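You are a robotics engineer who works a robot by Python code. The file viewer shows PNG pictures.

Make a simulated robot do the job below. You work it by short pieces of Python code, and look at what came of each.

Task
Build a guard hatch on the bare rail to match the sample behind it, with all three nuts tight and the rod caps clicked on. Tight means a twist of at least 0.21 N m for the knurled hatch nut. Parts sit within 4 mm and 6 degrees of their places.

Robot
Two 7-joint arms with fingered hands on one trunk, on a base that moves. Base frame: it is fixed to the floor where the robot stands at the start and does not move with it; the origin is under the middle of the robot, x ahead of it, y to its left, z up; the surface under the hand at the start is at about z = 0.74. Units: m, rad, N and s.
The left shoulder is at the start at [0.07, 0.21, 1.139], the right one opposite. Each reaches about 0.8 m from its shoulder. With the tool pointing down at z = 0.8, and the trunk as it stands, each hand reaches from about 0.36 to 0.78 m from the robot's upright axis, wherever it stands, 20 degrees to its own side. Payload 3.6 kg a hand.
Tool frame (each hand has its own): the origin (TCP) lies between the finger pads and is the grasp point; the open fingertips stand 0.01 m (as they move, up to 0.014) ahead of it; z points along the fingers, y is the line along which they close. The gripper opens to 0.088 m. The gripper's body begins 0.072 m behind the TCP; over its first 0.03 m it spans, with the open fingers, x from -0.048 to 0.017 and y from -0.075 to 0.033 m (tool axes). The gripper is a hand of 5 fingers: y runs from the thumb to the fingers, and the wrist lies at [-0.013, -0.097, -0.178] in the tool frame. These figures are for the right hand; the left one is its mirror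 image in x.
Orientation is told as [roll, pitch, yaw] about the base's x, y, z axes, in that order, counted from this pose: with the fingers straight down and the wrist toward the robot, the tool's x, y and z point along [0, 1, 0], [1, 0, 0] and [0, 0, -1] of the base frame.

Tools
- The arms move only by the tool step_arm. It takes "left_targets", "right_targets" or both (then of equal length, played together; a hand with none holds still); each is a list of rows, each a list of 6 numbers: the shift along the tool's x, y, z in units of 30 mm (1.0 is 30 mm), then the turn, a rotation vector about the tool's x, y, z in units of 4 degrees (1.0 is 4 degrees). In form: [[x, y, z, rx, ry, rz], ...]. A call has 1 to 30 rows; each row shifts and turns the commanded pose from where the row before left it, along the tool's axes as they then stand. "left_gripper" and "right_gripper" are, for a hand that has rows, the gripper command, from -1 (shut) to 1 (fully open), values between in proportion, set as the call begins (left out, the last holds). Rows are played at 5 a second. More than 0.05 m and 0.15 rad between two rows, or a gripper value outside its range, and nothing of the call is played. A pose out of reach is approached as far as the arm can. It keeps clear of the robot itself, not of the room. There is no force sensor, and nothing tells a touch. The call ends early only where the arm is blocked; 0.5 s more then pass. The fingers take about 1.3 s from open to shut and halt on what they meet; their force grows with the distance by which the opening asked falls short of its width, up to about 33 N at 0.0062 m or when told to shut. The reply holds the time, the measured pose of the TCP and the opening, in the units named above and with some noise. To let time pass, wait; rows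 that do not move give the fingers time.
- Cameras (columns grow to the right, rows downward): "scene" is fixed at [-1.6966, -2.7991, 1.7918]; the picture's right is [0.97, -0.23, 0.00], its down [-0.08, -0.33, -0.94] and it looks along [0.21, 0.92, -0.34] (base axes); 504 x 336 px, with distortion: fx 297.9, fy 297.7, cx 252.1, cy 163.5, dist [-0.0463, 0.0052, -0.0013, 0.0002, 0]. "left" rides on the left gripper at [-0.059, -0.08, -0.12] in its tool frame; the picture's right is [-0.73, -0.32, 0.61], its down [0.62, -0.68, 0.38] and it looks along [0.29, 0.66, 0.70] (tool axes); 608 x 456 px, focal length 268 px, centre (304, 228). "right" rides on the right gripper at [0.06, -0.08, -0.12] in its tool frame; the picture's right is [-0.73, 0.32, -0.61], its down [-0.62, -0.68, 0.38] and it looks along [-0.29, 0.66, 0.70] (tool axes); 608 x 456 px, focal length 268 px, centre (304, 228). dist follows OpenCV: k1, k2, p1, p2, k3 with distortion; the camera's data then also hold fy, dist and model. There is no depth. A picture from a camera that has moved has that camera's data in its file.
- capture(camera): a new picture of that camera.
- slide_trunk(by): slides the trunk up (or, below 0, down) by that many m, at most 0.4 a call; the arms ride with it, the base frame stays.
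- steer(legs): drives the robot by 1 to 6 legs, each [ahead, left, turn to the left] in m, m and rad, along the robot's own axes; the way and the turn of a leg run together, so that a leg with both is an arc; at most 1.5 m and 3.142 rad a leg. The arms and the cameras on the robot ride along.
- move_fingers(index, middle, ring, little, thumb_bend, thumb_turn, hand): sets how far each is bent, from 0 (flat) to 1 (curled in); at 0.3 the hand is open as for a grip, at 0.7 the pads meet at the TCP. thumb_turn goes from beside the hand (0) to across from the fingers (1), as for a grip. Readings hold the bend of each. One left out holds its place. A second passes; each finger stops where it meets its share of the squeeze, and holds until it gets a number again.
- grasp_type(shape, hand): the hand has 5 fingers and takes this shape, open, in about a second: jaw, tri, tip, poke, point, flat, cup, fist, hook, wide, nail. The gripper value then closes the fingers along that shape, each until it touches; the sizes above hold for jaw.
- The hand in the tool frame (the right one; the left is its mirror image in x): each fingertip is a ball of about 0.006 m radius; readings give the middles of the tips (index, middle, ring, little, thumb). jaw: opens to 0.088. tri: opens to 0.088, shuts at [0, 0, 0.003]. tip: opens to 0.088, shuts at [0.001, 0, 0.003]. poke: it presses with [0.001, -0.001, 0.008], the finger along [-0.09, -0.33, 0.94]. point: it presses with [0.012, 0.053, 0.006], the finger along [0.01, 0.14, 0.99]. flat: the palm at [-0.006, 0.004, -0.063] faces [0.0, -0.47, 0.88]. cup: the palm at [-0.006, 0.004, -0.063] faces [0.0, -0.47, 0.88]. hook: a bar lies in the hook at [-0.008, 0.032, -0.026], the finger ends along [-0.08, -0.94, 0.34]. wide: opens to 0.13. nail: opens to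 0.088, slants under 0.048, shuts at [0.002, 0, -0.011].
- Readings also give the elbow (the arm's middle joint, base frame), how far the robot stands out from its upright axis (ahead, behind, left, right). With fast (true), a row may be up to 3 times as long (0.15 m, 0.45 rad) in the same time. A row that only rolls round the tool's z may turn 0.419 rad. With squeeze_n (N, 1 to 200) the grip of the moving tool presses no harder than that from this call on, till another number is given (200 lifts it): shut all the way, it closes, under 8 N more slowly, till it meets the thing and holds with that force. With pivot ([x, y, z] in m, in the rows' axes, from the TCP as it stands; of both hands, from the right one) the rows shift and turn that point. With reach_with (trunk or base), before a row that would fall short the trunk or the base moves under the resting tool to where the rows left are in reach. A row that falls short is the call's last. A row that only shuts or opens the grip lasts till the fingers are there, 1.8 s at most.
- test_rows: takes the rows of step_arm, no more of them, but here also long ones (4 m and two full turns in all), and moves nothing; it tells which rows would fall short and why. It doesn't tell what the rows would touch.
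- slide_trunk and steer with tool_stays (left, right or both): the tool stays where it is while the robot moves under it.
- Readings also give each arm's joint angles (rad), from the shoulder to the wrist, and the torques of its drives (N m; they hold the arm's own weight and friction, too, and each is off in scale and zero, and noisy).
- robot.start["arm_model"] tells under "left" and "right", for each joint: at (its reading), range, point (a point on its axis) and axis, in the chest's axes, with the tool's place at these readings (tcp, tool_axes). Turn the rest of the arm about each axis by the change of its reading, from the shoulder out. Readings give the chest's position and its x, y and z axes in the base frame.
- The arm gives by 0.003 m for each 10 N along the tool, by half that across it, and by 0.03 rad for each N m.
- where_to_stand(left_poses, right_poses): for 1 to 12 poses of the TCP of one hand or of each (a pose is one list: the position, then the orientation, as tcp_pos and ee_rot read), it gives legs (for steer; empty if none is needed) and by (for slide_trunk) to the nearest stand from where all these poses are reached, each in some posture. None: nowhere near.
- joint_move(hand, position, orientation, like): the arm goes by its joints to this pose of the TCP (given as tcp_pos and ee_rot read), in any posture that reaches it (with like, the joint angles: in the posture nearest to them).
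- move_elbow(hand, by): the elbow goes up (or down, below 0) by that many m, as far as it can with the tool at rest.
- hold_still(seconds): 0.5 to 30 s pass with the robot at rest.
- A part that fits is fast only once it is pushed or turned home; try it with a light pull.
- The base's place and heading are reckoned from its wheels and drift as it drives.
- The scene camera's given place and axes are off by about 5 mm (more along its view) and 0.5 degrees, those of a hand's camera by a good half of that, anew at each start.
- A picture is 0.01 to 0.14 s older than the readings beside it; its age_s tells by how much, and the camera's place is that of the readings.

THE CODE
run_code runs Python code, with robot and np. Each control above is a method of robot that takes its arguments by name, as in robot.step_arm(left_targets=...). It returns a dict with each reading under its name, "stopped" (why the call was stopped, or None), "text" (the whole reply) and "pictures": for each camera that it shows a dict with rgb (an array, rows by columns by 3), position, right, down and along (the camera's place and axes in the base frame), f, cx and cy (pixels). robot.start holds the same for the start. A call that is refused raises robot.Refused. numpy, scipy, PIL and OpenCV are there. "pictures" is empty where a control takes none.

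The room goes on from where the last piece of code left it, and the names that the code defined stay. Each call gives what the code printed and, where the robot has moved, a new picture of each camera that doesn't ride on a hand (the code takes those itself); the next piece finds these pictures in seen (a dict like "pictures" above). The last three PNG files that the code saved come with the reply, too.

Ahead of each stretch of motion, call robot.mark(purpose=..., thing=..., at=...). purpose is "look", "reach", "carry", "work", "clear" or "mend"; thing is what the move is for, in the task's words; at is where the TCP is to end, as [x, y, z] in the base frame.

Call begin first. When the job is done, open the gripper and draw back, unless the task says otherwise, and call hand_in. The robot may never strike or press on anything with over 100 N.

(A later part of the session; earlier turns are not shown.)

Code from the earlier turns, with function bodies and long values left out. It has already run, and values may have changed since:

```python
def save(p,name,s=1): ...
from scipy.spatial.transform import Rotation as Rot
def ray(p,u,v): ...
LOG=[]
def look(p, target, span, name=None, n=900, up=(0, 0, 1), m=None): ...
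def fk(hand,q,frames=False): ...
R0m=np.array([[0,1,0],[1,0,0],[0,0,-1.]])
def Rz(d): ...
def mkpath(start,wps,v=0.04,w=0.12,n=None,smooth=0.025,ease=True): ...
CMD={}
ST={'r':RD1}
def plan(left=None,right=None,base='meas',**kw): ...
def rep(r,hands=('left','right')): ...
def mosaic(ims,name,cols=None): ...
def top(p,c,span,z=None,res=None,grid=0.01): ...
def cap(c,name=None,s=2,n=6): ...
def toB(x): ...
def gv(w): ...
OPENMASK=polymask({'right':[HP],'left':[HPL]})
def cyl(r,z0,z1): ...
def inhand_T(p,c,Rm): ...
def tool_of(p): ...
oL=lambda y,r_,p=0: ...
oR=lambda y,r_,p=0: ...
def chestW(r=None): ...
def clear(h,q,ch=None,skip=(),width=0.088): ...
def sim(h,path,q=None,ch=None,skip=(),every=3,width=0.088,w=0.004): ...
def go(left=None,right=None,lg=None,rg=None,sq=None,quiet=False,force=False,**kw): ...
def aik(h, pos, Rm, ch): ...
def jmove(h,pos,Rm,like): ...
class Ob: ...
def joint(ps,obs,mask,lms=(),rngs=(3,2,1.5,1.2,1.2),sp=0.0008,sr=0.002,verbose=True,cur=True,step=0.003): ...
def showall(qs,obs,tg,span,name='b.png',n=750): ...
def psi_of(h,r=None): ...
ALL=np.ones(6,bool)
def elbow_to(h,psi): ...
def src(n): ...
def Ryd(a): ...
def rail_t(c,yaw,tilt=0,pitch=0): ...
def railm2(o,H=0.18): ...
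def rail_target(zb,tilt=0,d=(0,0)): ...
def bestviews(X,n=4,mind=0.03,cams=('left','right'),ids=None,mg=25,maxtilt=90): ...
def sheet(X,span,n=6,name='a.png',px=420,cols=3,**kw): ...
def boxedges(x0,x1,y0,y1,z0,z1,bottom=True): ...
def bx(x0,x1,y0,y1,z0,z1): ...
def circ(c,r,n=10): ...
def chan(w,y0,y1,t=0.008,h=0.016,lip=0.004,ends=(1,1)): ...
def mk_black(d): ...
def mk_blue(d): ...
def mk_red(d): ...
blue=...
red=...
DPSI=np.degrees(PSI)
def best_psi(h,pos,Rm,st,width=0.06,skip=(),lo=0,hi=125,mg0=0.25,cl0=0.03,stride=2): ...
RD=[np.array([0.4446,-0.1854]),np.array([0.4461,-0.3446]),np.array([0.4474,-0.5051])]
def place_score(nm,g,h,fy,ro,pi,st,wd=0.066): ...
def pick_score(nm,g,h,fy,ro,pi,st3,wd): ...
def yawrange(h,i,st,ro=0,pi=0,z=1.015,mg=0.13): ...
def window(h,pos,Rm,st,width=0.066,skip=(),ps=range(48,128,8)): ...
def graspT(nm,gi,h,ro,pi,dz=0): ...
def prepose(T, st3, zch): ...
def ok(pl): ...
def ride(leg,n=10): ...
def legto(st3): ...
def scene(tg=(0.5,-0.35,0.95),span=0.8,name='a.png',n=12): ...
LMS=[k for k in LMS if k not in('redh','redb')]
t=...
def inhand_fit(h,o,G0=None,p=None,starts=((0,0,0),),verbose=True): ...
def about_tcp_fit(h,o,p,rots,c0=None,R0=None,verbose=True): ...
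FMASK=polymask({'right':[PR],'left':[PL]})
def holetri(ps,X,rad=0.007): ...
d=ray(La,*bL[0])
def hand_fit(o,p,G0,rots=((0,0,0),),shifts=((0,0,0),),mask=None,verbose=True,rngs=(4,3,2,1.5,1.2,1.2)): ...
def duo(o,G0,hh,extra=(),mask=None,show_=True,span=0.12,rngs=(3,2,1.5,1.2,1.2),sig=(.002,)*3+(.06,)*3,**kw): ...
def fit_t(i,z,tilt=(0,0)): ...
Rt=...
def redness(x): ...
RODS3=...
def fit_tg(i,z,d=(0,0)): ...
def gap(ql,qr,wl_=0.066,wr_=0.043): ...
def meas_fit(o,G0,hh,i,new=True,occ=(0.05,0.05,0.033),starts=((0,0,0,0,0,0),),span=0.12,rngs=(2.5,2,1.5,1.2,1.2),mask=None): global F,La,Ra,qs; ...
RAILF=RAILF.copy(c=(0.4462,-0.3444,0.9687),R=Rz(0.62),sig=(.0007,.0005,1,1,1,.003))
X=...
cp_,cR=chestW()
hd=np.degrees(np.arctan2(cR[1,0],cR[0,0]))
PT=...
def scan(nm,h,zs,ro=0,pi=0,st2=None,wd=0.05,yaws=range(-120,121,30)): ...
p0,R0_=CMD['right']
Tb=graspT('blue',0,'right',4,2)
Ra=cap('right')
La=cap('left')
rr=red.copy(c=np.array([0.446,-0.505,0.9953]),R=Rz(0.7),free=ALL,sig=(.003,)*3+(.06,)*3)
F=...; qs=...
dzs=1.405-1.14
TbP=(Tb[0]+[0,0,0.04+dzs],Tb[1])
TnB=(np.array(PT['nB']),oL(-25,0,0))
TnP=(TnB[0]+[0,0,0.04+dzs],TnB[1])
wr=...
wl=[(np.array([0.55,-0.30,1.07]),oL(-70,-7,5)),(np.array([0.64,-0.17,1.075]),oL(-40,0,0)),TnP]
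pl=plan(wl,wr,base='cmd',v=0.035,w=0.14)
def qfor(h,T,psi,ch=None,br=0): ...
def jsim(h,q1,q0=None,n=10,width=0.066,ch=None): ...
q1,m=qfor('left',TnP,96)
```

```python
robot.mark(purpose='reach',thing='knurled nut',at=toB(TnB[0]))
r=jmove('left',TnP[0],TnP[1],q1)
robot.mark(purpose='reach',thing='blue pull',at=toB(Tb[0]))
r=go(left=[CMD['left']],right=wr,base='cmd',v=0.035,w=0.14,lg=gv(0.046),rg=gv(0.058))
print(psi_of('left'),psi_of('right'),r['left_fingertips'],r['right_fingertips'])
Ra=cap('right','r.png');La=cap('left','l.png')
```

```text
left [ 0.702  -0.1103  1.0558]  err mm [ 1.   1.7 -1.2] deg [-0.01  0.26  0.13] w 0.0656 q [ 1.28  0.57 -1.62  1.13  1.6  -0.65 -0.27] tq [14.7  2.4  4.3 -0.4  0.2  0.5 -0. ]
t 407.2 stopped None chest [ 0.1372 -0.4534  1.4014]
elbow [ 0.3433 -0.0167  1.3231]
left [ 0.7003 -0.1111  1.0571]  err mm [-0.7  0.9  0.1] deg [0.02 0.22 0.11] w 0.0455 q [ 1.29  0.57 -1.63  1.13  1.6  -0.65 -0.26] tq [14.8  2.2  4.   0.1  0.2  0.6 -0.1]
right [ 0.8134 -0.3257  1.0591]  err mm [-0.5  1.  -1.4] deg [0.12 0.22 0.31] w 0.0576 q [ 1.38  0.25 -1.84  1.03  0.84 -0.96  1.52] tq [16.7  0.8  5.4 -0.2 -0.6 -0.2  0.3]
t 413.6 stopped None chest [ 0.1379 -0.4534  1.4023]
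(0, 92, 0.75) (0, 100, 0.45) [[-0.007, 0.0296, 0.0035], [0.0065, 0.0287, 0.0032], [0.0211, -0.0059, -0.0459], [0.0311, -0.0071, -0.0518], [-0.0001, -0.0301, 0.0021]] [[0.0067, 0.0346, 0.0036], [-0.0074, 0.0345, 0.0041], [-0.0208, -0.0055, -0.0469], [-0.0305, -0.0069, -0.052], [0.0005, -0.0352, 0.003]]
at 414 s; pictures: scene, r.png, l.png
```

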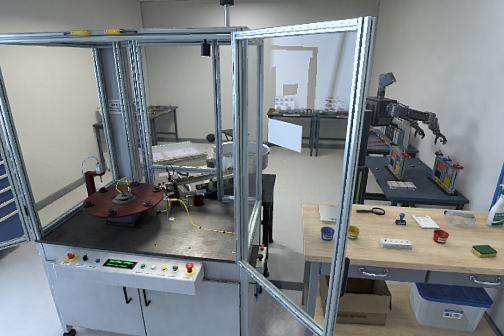

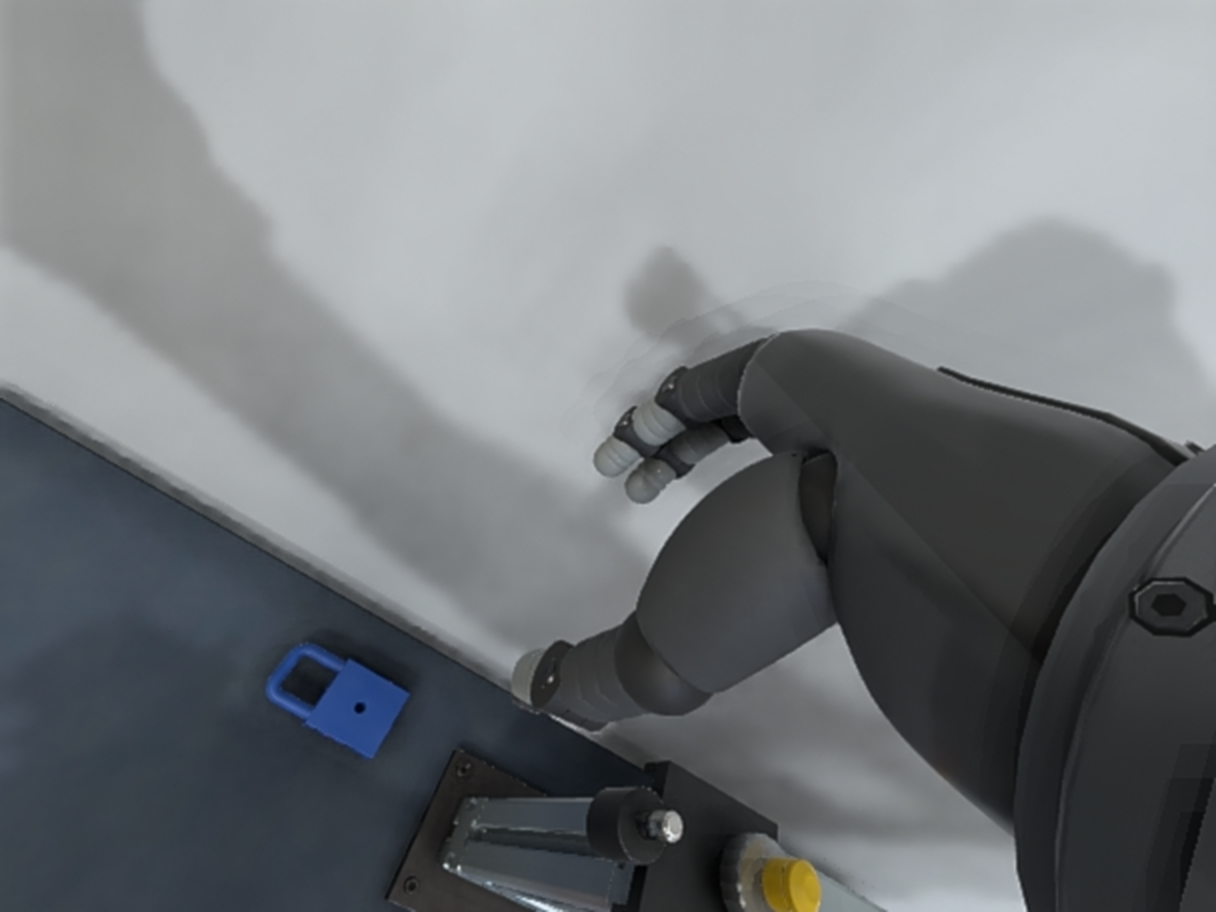

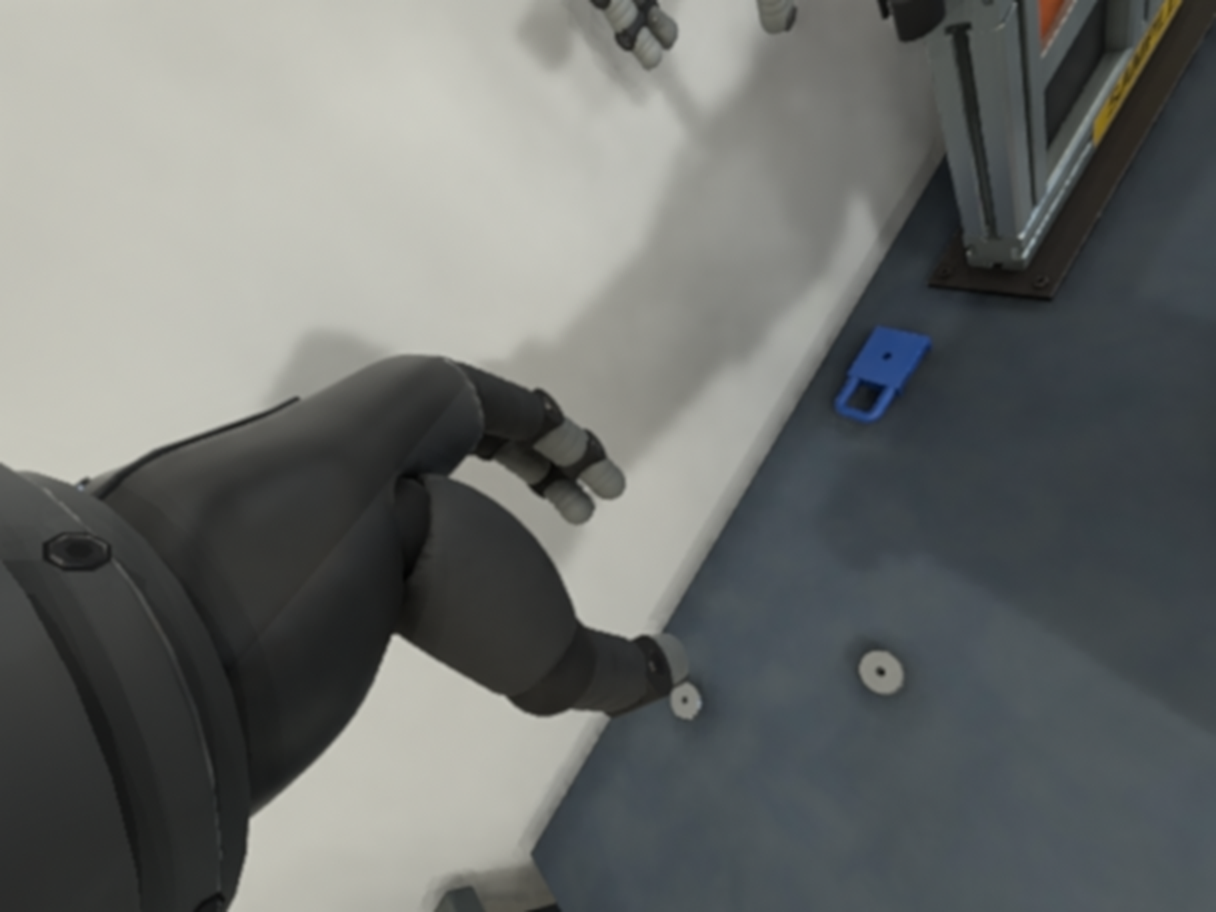

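```python
r=elbow_to('right',109)
c_,R_=chestW()
for z in(1.3,1.2,1.14,1.12):
    print(z,[clear(h,np.array(r[h+'_joint angles']),(np.r_[c_[:2],z],R_),width=r[h+'_width'])[:2] for h in('left','right')])
ch=(np.r_[c_[:2],1.14],R_)
sim('right',mkpath((Tb[0]+[0,0,0.04],Tb[1]),[Tb],v=0.01),ch=ch,width=0.058,every=2)
sim('left',mkpath((TnB[0]+[0,0,0.04],TnB[1]),[TnB],v=0.01),ch=ch,width=0.046,every=2)
mosaic([look(Ra,(0.777,-0.452,1.01),0.07,n=600,up=(1e-3,0,1))['rgb'],look(La,PT['nB'],0.06,n=600,up=(1e-3,0,1))['rgb']],'b.png')
```

```text
right [ 0.813  -0.3253  1.0591]  err mm [-0.9  1.4 -1.4] deg [0.14 0.22 0.33] w 0.0576 q [ 1.44  0.23 -1.97  1.03  0.92 -0.9   1.57] tq [16.8 -0.1  5.2 -1.2 -0.5 -0.1  0.3]
t 414.4 stopped None chest [ 0.1383 -0.4535  1.405 ]
(0, 108, 0.51)
1.3 [[(0.13, 'f_black', 'cam'), (0.132, 'f_pin', 'fore')], [(0.021, 's_barrel', 'palm'), (0.027, 'wall', 'fing')]]
1.2 [[(0.063, 'f_pin', 'fore'), (0.068, 'f_black', 'fore')], [(0.014, 's_barrel', 'ring'), (0.027, 'wall', 'fing')]]
1.14 [[(0.044, 'f_black', 'fore'), (0.047, 'f_pin', 'fore')], [(0.021, 's_hinge', 'fore'), (0.026, 's_barrel', 'fore')]]
1.12 [[(0.044, 'f_black', 'fore'), (0.047, 'f_pin', 'fore')], [(0.023, 's_hinge', 'fore'), (0.027, 'wall', 'fing')]]
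0 [ 0.814 -0.327  0.796] q [ 1.42  0.23 -1.93  1.02  0.9  -0.92  1.55] err 0.000 elbow [ 0.57 -0.58  1.08] (0.019, 's_hinge', 'fore')
2 [ 0.814 -0.327  0.784] q [ 1.37  0.23 -1.87  0.99  0.85 -0.92  1.52] err 0.000 elbow [ 0.56 -0.58  1.07] (0.02, 's_hinge', 'fore')
4 [ 0.814 -0.327  0.767] q [ 1.31  0.21 -1.82  0.93  0.8  -0.91  1.5 ] err 0.000 elbow [ 0.56 -0.57  1.05] (0.024, 'wall', 'fing')
6 [ 0.814 -0.327  0.756] q [ 1.26  0.2  -1.77  0.89  0.76 -0.9   1.48] err 0.000 elbow [ 0.55 -0.57  1.04] (0.016, 'f_red', 'upper')
worst [((0.016, 'upper', 6), 'f_red'), ((0.019, 'fore', 0), 's_hinge'), ((0.024, 'fing', 0), 'wall'), ((0.024, 'fore', 0), 's_barrel')]
0 [ 0.701 -0.112  0.792] q [ 1.27  0.56 -1.6   1.12  1.59 -0.65 -0.27] err 0.000 elbow [ 0.34 -0.01  1.06] (0.043, 'f_black', 'fore')
2 [ 0.701 -0.112  0.781] q [ 1.23  0.55 -1.57  1.09  1.57 -0.65 -0.29] err 0.000 elbow [ 0.34 -0.02  1.05] (0.041, 'f_black', 'fore')
4 [ 0.701 -0.112  0.763] q [ 1.18  0.52 -1.53  1.04  1.56 -0.65 -0.33] err 0.000 elbow [ 0.34 -0.02  1.03] (0.038, 'f_black', 'fore')
6 [ 0.701 -0.112  0.752] q [ 1.15  0.51 -1.5   1.01  1.55 -0.64 -0.37] err 0.000 elbow [ 0.34 -0.03  1.03] (0.035, 'f_black', 'fore')
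worst [((0.035, 'fore', 6), 'f_black'), ((0.038, 'fore', 6), 'f_pin'), ((0.057, 'th', 6), 'table'), ((0.073, 'fore', 5), 'hatch')]
at 414 s; pictures: scene, b.png
```

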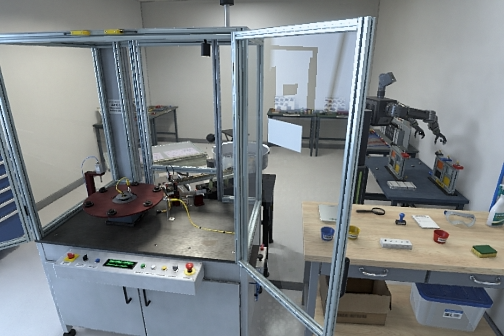

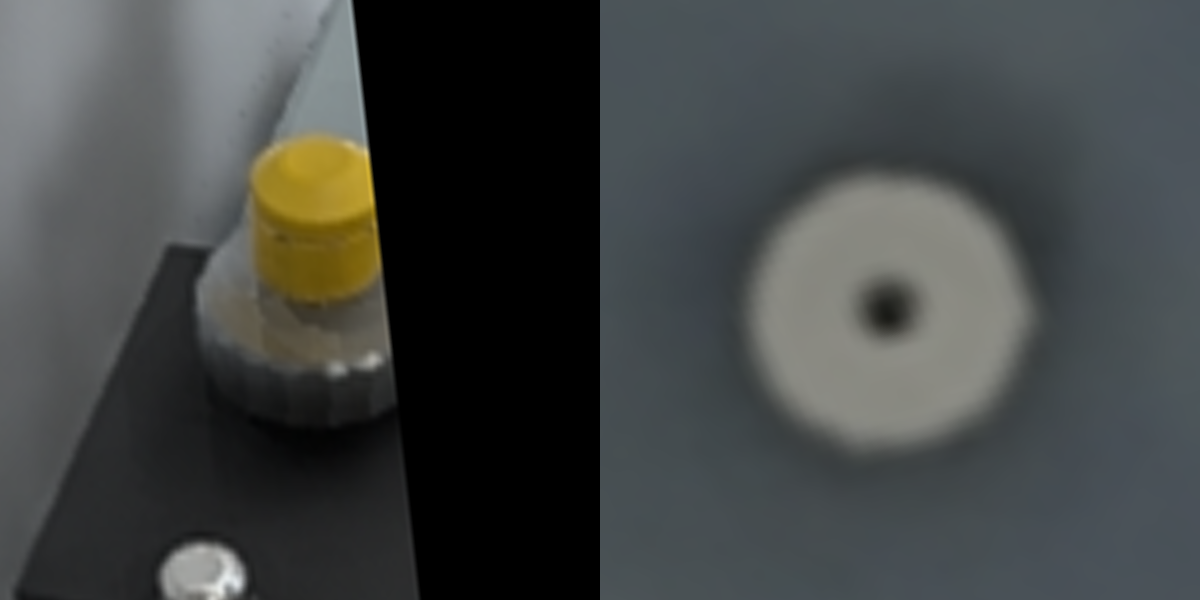

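```python
for dv in(0,0.012):
    q,_=qfor('right',(TbP[0]+[0,dv,0],TbP[1]),108)
    print(dv,[(round(z,2),)+clear('right',q,(np.r_[c_[:2],z],R_),width=0.058)[0] for z in np.arange(1.32,1.13,-0.015)])
```

```text
0 [(np.float64(1.32), 0.023, 'wall', 'fing'), (np.float64(1.31), 0.023, 's_barrel', 'palm'), (np.float64(1.29), 0.017, 's_barrel', 'palm'), (np.float64(1.28), 0.016, 's_barrel', 'palm'), (np.float64(1.26), 0.016, 's_barrel', 'palm'), (np.float64(1.25), 0.013, 's_barrel', 'ring'), (np.float64(1.23), 0.011, 's_barrel', 'ring'), (np.float64(1.22), 0.011, 's_barrel', 'ring'), (np.float64(1.2), 0.011, 's_barrel', 'ring'), (np.float64(1.19), 0.012, 's_barrel', 'ring'), (np.float64(1.17), 0.016, 's_barrel', 'ring'), (np.float64(1.16), 0.018, 's_hinge', 'fore'), (np.float64(1.14), 0.018, 's_hinge', 'fore')]
0.012 [(np.float64(1.32), 0.023, 'wall', 'fing'), (np.float64(1.31), 0.023, 'wall', 'fing'), (np.float64(1.29), 0.023, 'wall', 'fing'), (np.float64(1.28), 0.023, 'wall', 'fing'), (np.float64(1.26), 0.023, 'wall', 'fing'), (np.float64(1.25), 0.023, 'wall', 'fing'), (np.float64(1.23), 0.023, 's_barrel', 'ring'), (np.float64(1.22), 0.023, 's_barrel', 'ring'), (np.float64(1.2), 0.023, 's_barrel', 'ring'), (np.float64(1.19), 0.023, 's_barrel', 'ring'), (np.float64(1.17), 0.023, 'wall', 'fing'), (np.float64(1.16), 0.023, 'wall', 'fing'), (np.float64(1.14), 0.023, 'wall', 'fing')]
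at 414 s; pictures: none, as the robot has not moved
```

```python
r=go(right=[(TbP[0]+[-0.002,0.012,0],TbP[1])],base='cmd',v=0.012)
c_,R_=chestW();q=np.array(r['right_joint angles']);print(psi_of('right'))
cl=min(clear('right',q,(np.r_[c_[:2],z],R_),width=0.058)[0] for z in np.arange(1.32,1.13,-0.01));print(cl)
if cl[0]>0.017:
    r=robot.slide_trunk(by=float(-0.262));CMD.clear();rep(r)
    Ra=cap('right','r.png');La=cap('left','l.png')
```

```text
right [ 0.8101 -0.3134  1.0585]  err mm [-1.9  1.4 -2. ] deg [0.07 0.24 0.23] w 0.0576 q [ 1.43  0.19 -1.96  1.    0.93 -0.91  1.56] tq [15.7  0.1  5.4 -1.1 -0.6 -0.2  0.3]
t 415.3 stopped None chest [ 0.1384 -0.4533  1.405 ]
(0, 108, 0.5)
(0.026, 's_barrel', 'ring')
left [ 0.7007 -0.112   0.7959]  w 0.046 q [ 1.28  0.57 -1.61  1.13  1.59 -0.65 -0.26] tq [13.8  1.7  4.  -0.2  0.3  0.7 -0.1]
right [ 0.8114 -0.3133  0.7983]  w 0.0576 q [ 1.44  0.19 -1.98  0.99  0.94 -0.91  1.56] tq [15.9  0.2  5.1 -1.2 -0.5 -0.2  0.2]
t 419.1 stopped None chest [ 0.1384 -0.4538  1.143 ]
at 419 s; pictures: scene, r.png, l.png
```

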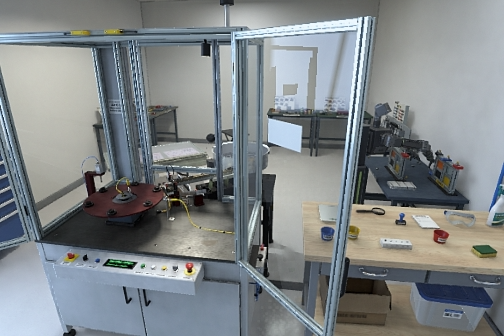

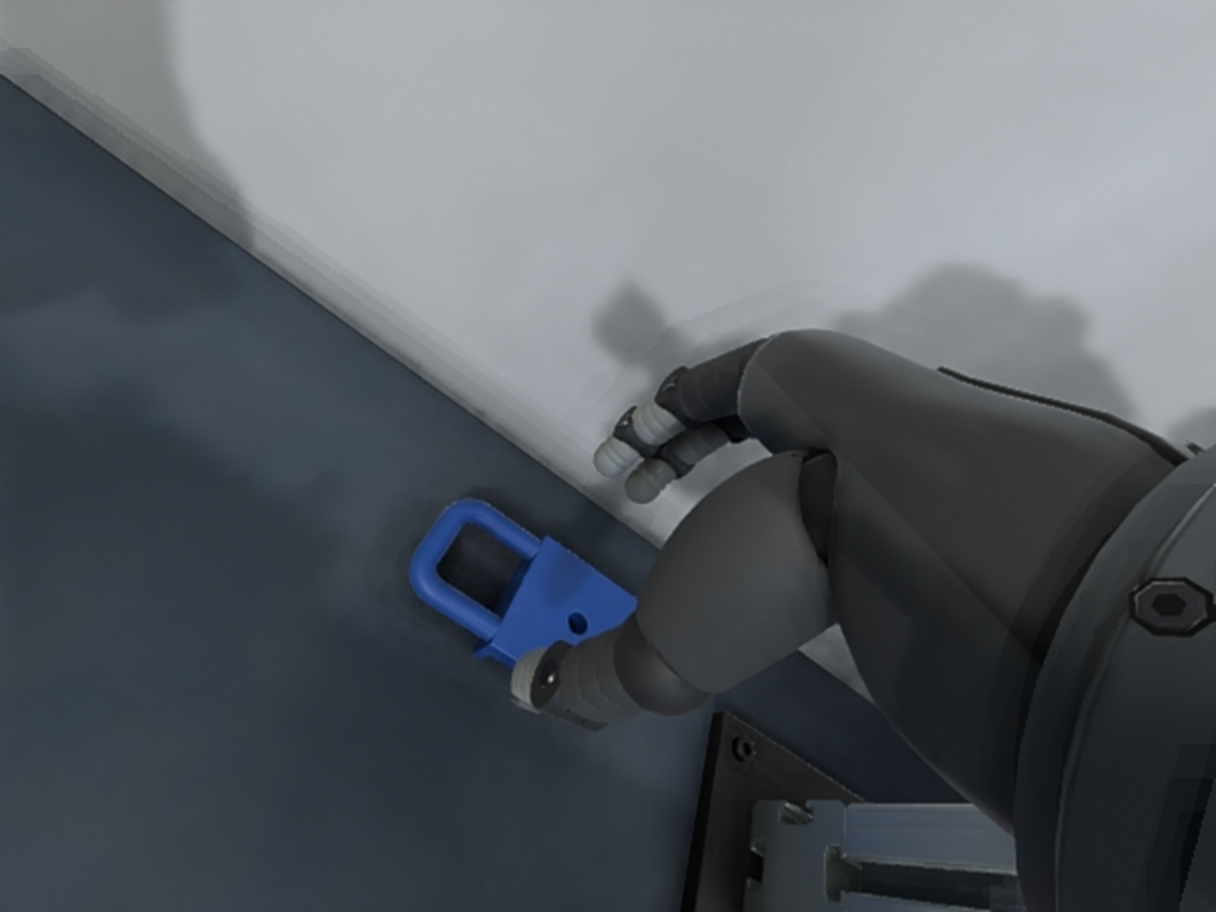

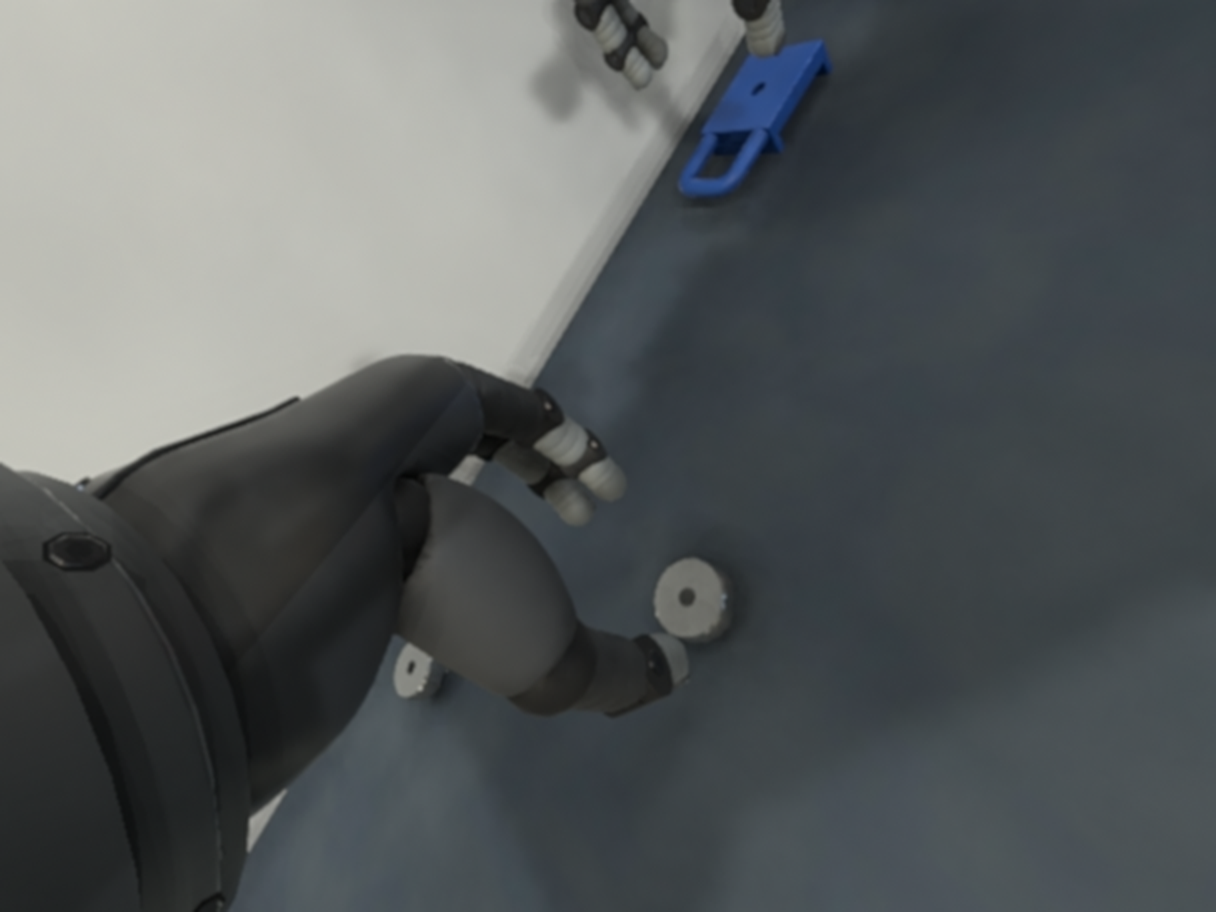

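```python
import inspect
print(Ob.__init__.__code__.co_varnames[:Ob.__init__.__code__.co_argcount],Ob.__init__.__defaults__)
print(blue,blue.dims,blue.occ if hasattr(blue,'occ') else None)
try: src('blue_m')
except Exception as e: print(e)
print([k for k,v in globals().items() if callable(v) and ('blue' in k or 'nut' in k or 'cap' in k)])
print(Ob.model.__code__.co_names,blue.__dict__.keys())
mosaic([look(La,PT['nB'],0.05,n=600,up=(1e-3,0,1))['rgb'],look(La,PT['nA'],0.05,n=600,up=(1e-3,0,1))['rgb'],top(La,np.r_[PT['nB'][:2],0.756],0.05,res=0.05/600,grid=0.005)],'b.png')
```

```text
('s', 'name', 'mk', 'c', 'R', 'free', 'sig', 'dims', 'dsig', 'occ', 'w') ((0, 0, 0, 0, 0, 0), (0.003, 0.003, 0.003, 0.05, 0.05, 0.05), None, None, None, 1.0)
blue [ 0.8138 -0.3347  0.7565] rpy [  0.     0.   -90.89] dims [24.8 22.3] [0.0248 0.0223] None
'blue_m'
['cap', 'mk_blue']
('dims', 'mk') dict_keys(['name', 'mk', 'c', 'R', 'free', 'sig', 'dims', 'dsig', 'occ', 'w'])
at 419 s; pictures: b.png
```

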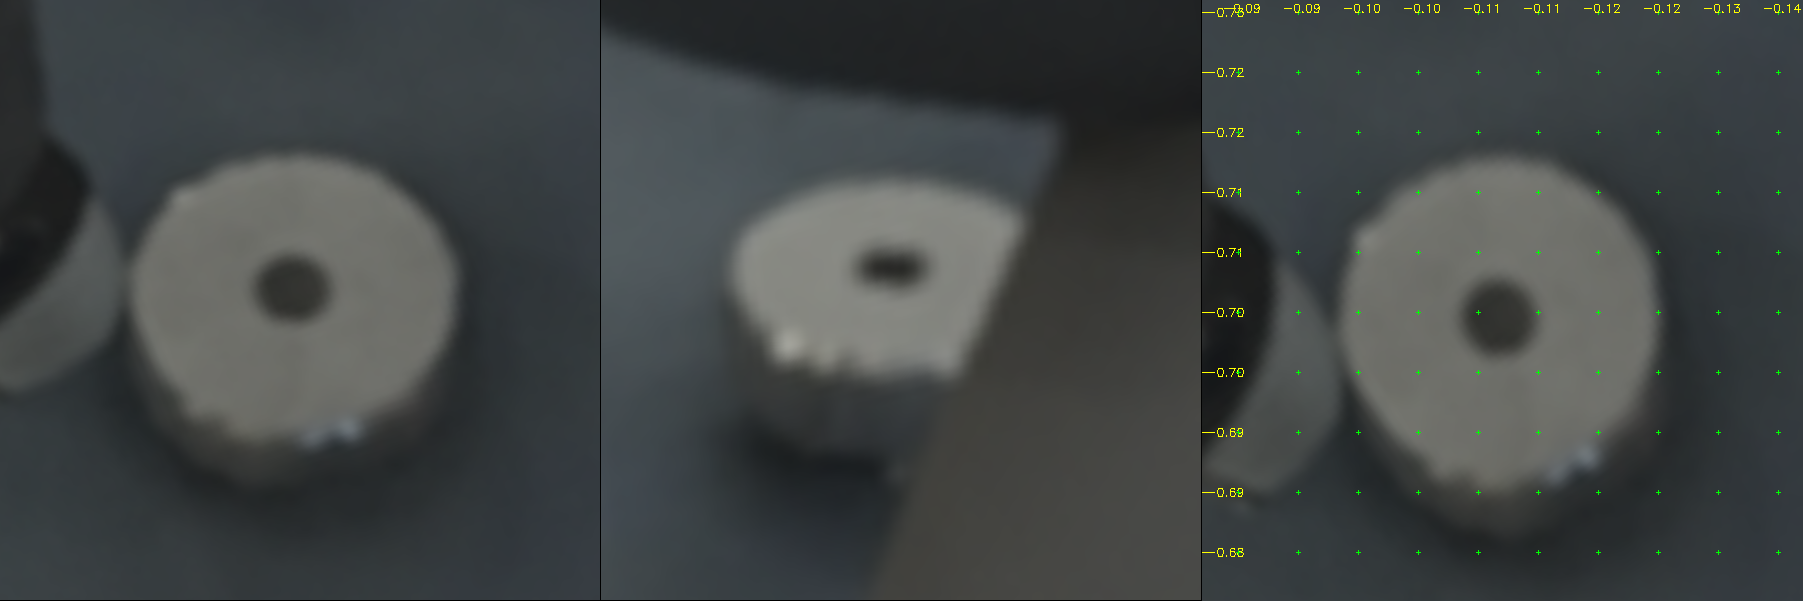

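```python
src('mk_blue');print(blue.mk)
def mk_nut(dims):
    r_,hh,rh=dims
    def m(o):
        e=[]
        if o[2]>0: e+=circ((0,0,0),r_,20)+circ((0,0,0),rh,8)
        else: e+=circ((0,0,-hh),r_,20)
        d=np.hypot(o[0],o[1]);a=np.arctan2(o[1],o[0])
        if d>r_*1.2:
            b=np.arccos(r_/d);e+=cyl(r_,-hh,0)(o);t=np.linspace(a-b,a+b,11);z=-hh if o[2]>0 else 0
            P=np.stack([r_*np.cos(t),r_*np.sin(t),z+0*t],1);e+=[(tuple(x),tuple(y)) for x,y in zip(P[:-1],P[1:])]
        return e
    return m
nut=Ob('nut',mk_nut,np.array([0.6995,-0.1118,0.756]),np.eye(3),free=(1,1,1,0,0,0),dims=np.array([0.0134,0.010,0.003]))
Lh=LOG[La['id']-2];print(Lh['cam'],Lh['position'],La['position'])
qs,F=joint([Ra,La],[blue.copy(free=(1,1,0,0,0,1)),nut.copy(free=(1,1,0,0,0,0))],OPENMASK,[k for k in LMS if k not in('nB','blueh')],rngs=(3,2,1.5,1.2),cur=True,step=0.002)
ims=[]
showall([qs[0]],[F['blue']],F['blue'].c+[0,0.015,0],0.11,name='a.png',n=600)
showall([qs[1]],[F['nut']],F['nut'].c,0.05,name='b.png',n=600)
```

```text
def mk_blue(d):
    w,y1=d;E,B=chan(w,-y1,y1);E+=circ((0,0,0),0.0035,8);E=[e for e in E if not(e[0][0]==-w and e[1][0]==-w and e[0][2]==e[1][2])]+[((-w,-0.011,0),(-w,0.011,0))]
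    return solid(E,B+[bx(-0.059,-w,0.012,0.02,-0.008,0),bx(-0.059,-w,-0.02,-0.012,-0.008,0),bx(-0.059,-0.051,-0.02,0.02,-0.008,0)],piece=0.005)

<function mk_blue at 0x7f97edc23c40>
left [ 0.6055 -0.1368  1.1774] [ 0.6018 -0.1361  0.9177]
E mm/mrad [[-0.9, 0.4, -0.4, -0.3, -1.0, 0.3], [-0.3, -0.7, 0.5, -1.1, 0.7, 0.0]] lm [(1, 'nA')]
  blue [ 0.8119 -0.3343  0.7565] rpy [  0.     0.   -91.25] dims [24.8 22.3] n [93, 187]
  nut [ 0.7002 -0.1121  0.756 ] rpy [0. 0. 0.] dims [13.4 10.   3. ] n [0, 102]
at 419 s; pictures: a.png, b.png
```

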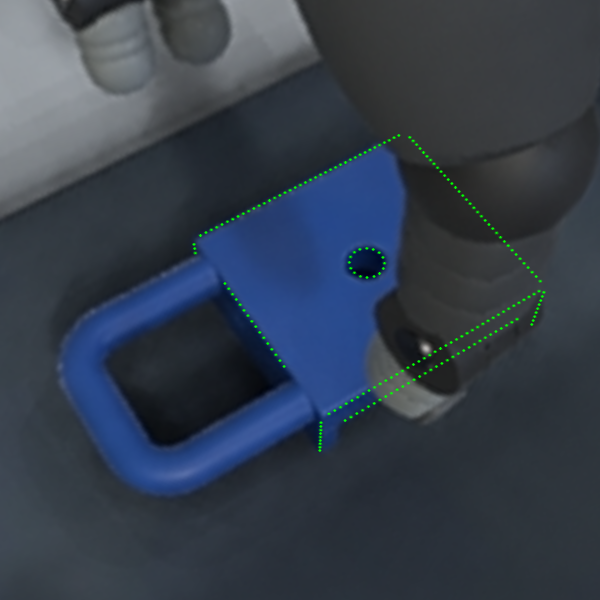

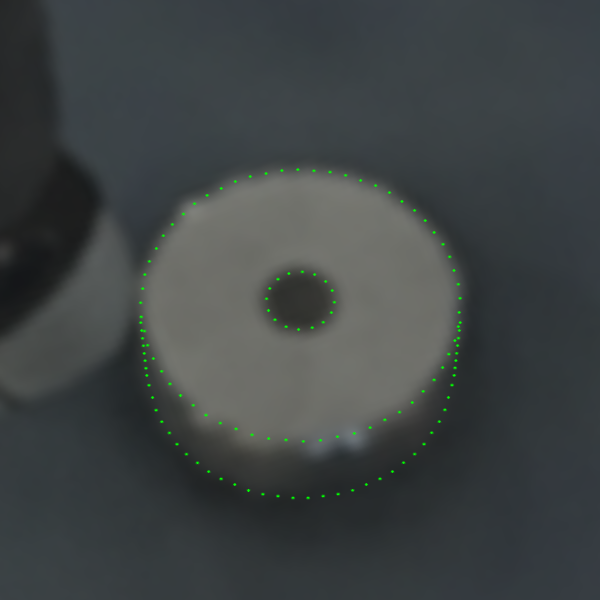

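```python
bl=F['blue'];nb=F['nut']
def corr(q,p): # reading-frame pose for a target given in the refined frame of picture q
    return tool_of(p)[0]-tool_of(q)[0]
dR,dL=corr(qs[0],Ra),corr(qs[1],La);print(dR,dL)
Tb=(bl.c+bl.R@np.array([-0.008,0,0.0005])+dR,oR(-1.25,3,1));TnB=(nb.c+[0,0,-0.0008]+dL,oL(-25,0,0))
robot.mark(purpose='reach',thing='blue pull and knurled nut',at=toB(Tb[0]))
r=go(left=[TnB],right=[(Tb[0]+[0,0.002,0.02],Tb[1]),Tb],v=0.012)
print(psi_of('right'),clear('right',np.array(r['right_joint angles']),width=0.058)[:3])
Ra=cap('right');La=cap('left')
qs,F=joint([Ra,La],[bl.copy(free=(1,1,0,0,0,1)),nb.copy(free=(1,1,0,0,0,0))],OPENMASK,[k for k in LMS if k not in('nB','blueh')],rngs=(3,2,1.5,1.2),cur=True,step=0.002)
for j,k in enumerate(['blue','nut']):
    G_=inhand_T(qs[j],F[k].c,F[k].R);print(k,'tcp in part',(-G_[1].T@G_[0]).round(4))
showall([qs[0]],[F['blue']],F['blue'].c+[0,0.015,0],0.11,name='a.png',n=600)
showall([qs[1]],[F['nut']],F['nut'].c,0.09,name='b.png',n=600)
```

```text
[ 0.0009 -0.0007  0.0005] [-0.0007  0.0003  0.    ]
left [ 0.6995 -0.1125  0.7541]  err mm [-0.  -0.7 -1.1] deg [-0.08 -0.21 -0.03] w 0.046 q [ 1.19  0.52 -1.58  1.03  1.6  -0.6  -0.35] tq [14.   1.7  4.1  0.   0.3  0.7 -0.1]
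right [ 0.8115 -0.3271  0.7572]  err mm [-1.5 -0.1 -0.2] deg [-0.13  0.07  0.14] w 0.0576 q [ 1.35  0.16 -1.98  0.88  0.93 -0.86  1.53] tq [16.1 -0.3  4.6 -1.4 -0.6 -0.1  0.3]
t 420.8 stopped None chest [ 0.1385 -0.4538  1.143 ]
(0, 108, 0.56) [(0.027, 'wall', 'fing'), (0.029, 's_hinge', 'fore'), (0.031, 'f_red', 'upper')]
E mm/mrad [[-0.7, -0.0, -0.1, 0.4, -0.5, 0.2], [-0.2, -0.7, 0.0, 0.5, 0.6, -0.1]] lm []
  blue [ 0.8113 -0.3345  0.7565] rpy [  0.     0.   -91.15] dims [24.8 22.3] n [108, 92]
  nut [ 0.699  -0.1126  0.756 ] rpy [0. 0. 0.] dims [13.4 10.   3. ] n [0, 96]
blue tcp in part [-0.0081 -0.0001  0.0004]
nut tcp in part [ 0.0009 -0.0005 -0.0015]
at 421 s; pictures: scene, a.png, b.png
```

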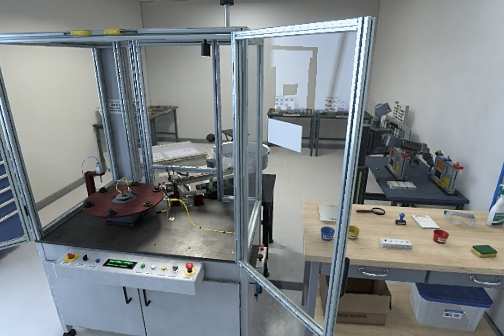

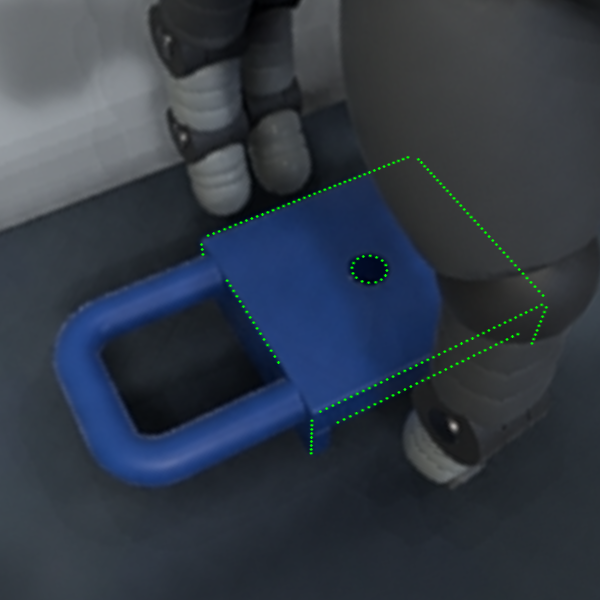

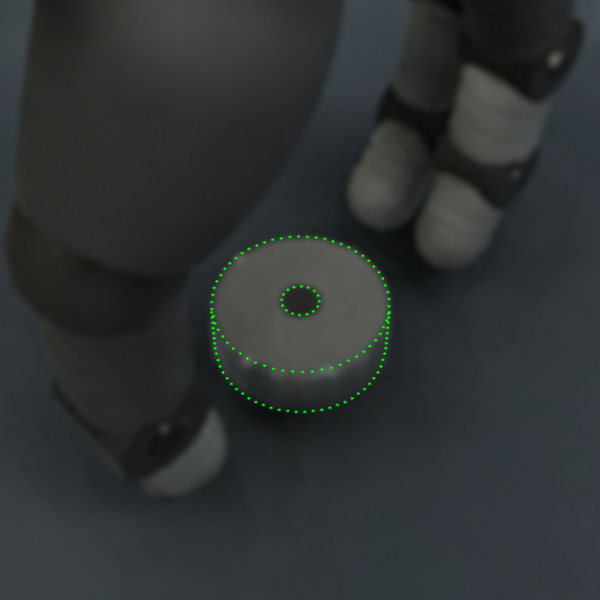

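```python
r=robot.step_arm(left_targets=[[0]*6],right_targets=[[0]*6],left_gripper=gv(0.017),right_gripper=gv(0.0355));rep(r)
print(r['left_fingertips'],r['right_fingertips'])
Ra=cap('right');La=cap('left')
LMS=[k for k in LMS if k not in('nB','blueh')]
GB,o1=hand_fit(blue,Ra,inhand_T(qs[0],F['blue'].c,F['blue'].R),mask=OPENMASK)
GN,o2=hand_fit(nut,La,inhand_T(qs[1],F['nut'].c,F['nut'].R),mask=OPENMASK)
showall([Ra],[o1],o1.c+[0,0.015,0],0.11,name='a.png',n=600)
showall([La],[o2],o2.c,0.07,name='b.png',n=600)
```

```text
left [ 0.6997 -0.1122  0.7541]  err mm [ 0.2 -0.5 -1.1] deg [-0.07 -0.24  0.01] w 0.0156 q [ 1.19  0.52 -1.58  1.03  1.6  -0.6  -0.35] tq [14.3  2.6  4.  -0.3  0.1  0.5 -0.1]
right [ 0.8115 -0.3269  0.757 ]  err mm [-1.5  0.  -0.4] deg [-0.13  0.07  0.15] w 0.0335 q [ 1.35  0.16 -1.98  0.88  0.93 -0.86  1.53] tq [15.8 -0.3  4.8 -1.5 -0.5 -0.2  0.2]
t 422.3 stopped None chest [ 0.1384 -0.4539  1.143 ]
[[-0.0073, 0.0038, 0.0003], [0.0083, 0.0156, 0.0019], [0.0205, -0.0059, -0.0522], [0.0296, -0.006, -0.0568], [-0.0015, -0.0032, -0.0021]] [[0.007, 0.0253, 0.0034], [-0.008, 0.0255, 0.0036], [-0.0208, -0.006, -0.0514], [-0.0305, -0.0068, -0.0558], [-0.0004, -0.0261, 0.002]]
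blue tcp in part [-0.0082  0.0018 -0.0006] world [ 0.8095 -0.3351  0.7576] [ -1.2   0.5 -91.8] [40]
nut tcp in part [-0.004  -0.0011  0.005 ] world [ 0.7037 -0.1115  0.749 ] [-5.4 -0.  -0.7] [10]
at 423 s; pictures: scene, a.png, b.png
```

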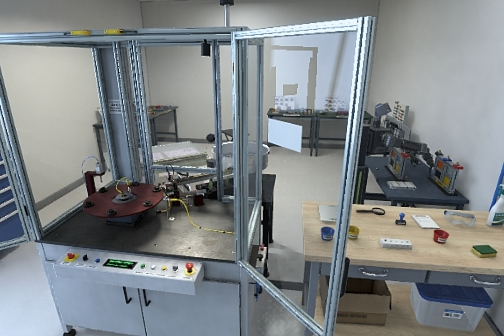

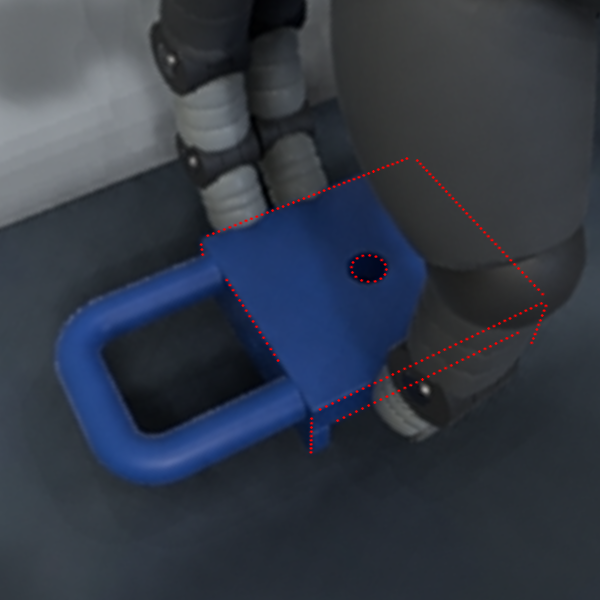

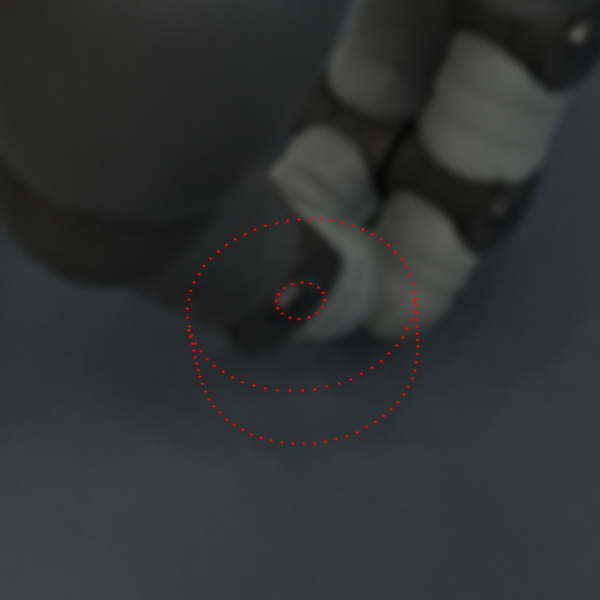

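```python
save(La,'l.png',2);save(Ra,'r.png',2);print(r['left_bend'],r['right_bend']);print(r['text'])
```

```text
[0.72, 0.62, 0.99, 1.0, 0.65, 1.0] [0.53, 0.53, 0.99, 1.0, 0.55, 1.0]
time_s: 422.3
left_tcp_pos: [0.6103, -0.3655, 0.7561]
left_ee_rot: [0.0, -0.004, -0.811]
left_width: 0.0156
left_shape: tri
left_bend: [0.72, 0.62, 0.99, 1.0, 0.65, 1.0]
left_fingertips: [[-0.0073, 0.0038, 0.0003], [0.0083, 0.0156, 0.0019], [0.0205, -0.0059, -0.0522], [0.0296, -0.006, -0.0568], [-0.0015, -0.0032, -0.0021]]
left_joint angles: [1.189, 0.52, -1.583, 1.03, 1.602, -0.599, -0.351]
left_joint torques: [14.3, 2.64, 3.96, -0.33, 0.13, 0.53, -0.09]
left_elbow: [0.3085, -0.1545, 1.036]
right_tcp_pos: [0.6379, -0.6062, 0.7559]
right_ee_rot: [0.05, -0.014, -0.394]
right_width: 0.0335
right_shape: tri
right_bend: [0.53, 0.53, 0.99, 1.0, 0.55, 1.0]
right_fingertips: [[0.007, 0.0253, 0.0034], [-0.008, 0.0255, 0.0036], [-0.0208, -0.006, -0.0514], [-0.0305, -0.0068, -0.0558], [-0.0004, -0.0261, 0.002]]
right_joint angles: [1.354, 0.164, -1.979, 0.883, 0.927, -0.855, 1.531]
right_joint torques: [15.83, -0.34, 4.77, -1.48, -0.46, -0.18, 0.19]
right_elbow: [0.3112, -0.7276, 1.0651]
left joints allow a turn about the tool's z of: [0.524, 0.0]
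right joints allow a turn about the tool's z of: [0.524, -0.524]
trunk travel left (down, up): [-0.677, 0.263]
robot x, y, heading: [-0.0386, -0.4762, -0.064]
stands out: [0.735, 0.267, 0.402, 0.311]
chest position: [-0.0359, -0.4732, 1.143]
chest axes: [[0.9982, -0.0596, -0.0037], [0.0596, 0.9982, -0.0004], [0.0037, 0.0002, 1.0]]
at 423 s; pictures: l.png, r.png
```

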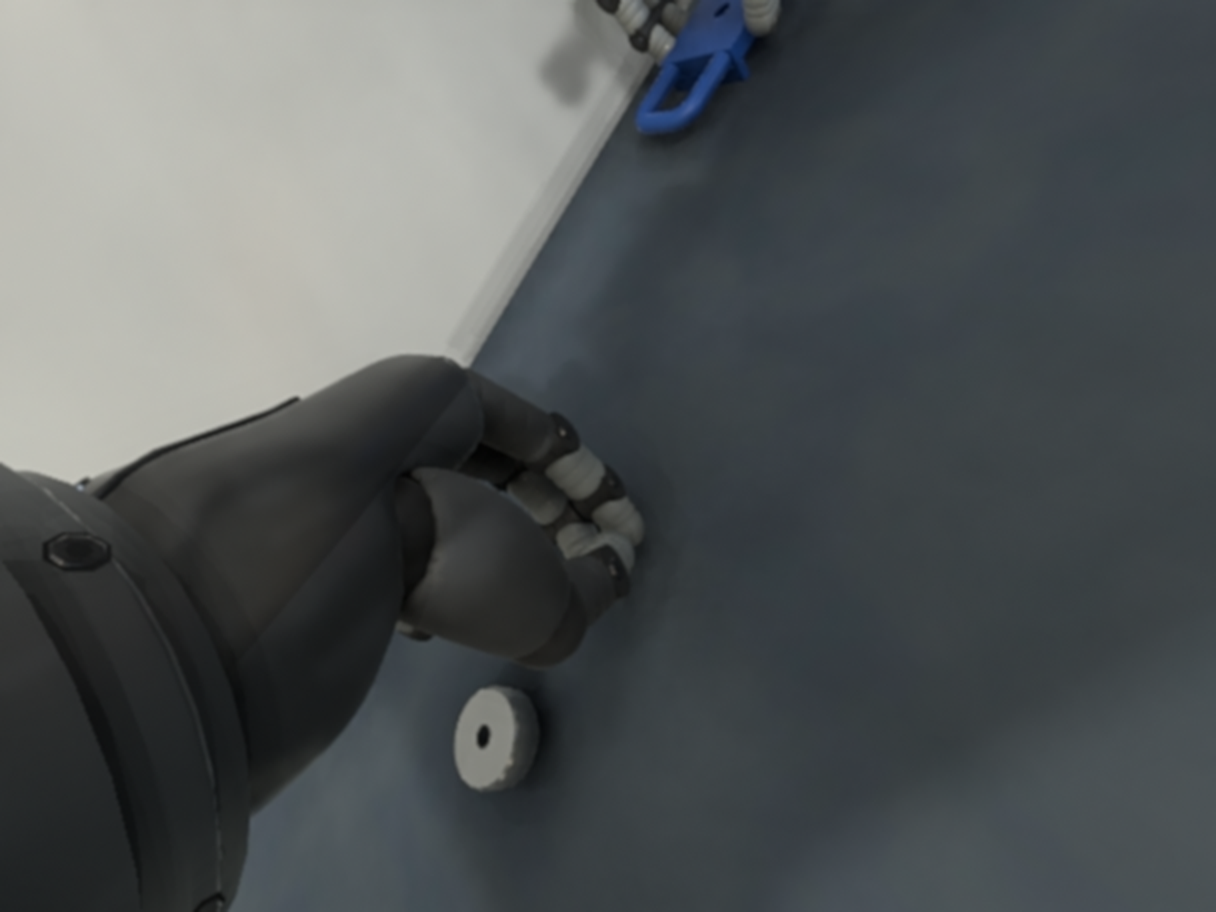

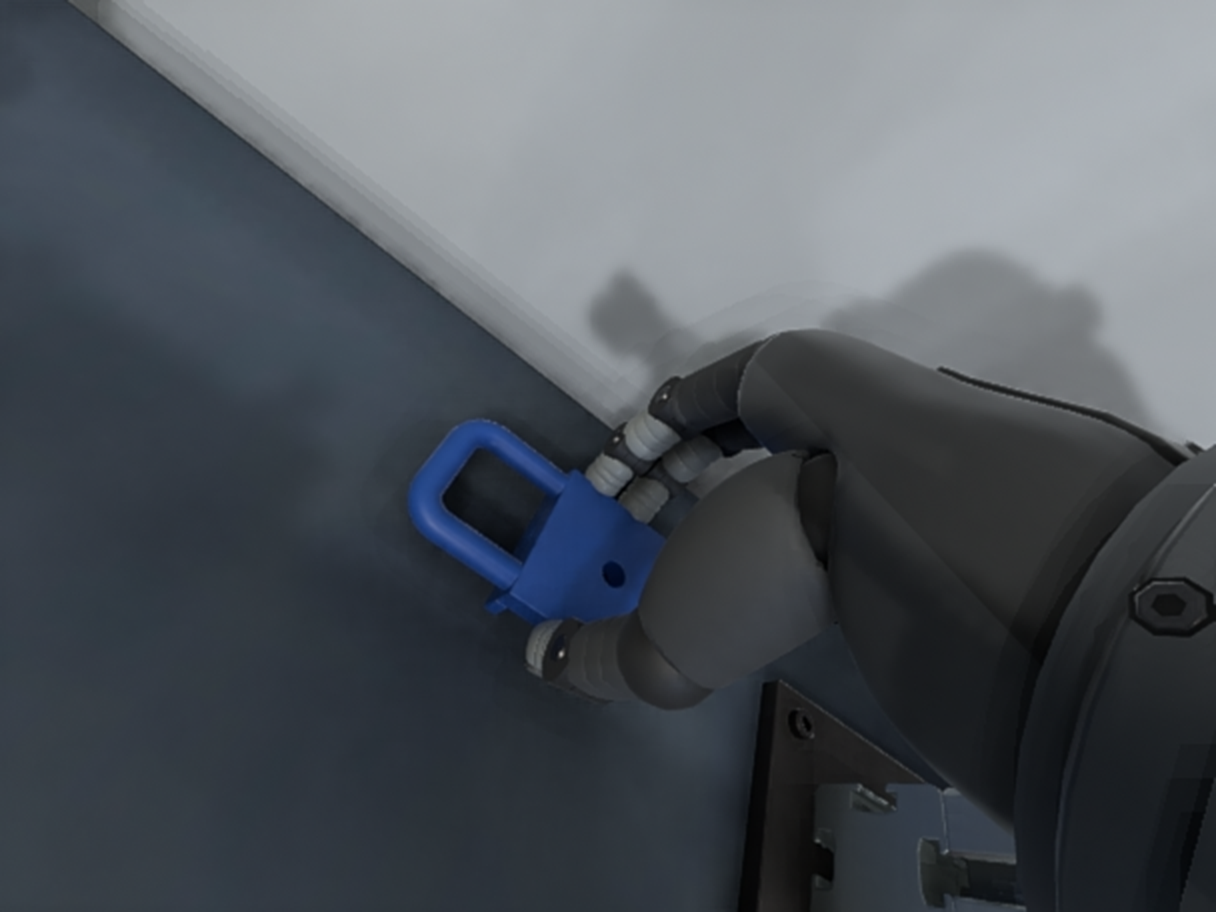

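```python
o_,d_=La['position'],ray(La,(241.7,368))
try:
    d_=np.array(d_);print(d_.shape)
except Exception as e: print(e)
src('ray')
d=d_ if d_.ndim==1 else d_[1]
X=La['position']+d*(0.756-La['position'][2])/d[2];print(X)
qs,F=joint([La],[nut.copy(c=X,free=(1,1,0,0,0,0))],OPENMASK,[],rngs=(3,2,1.5,1.2),cur=False,step=0.002,sp=0.0003,sr=0.001)
nb=F['nut'];t,Rt=tool_of(La);print('in tool',Rt.T@(nb.c-t))
showall(qs,[nb],nb.c,0.06,n=600)
for y in(-40,-25,-10): window('left',nb.c,oL(y,0,0),(cp_[0],cp_[1],1.143,hd),0.046)
```

```text
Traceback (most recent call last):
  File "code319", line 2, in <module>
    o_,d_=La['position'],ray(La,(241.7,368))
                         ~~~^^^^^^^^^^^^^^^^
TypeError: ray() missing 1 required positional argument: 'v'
at 423 s; pictures: none, as the robot has not moved
```

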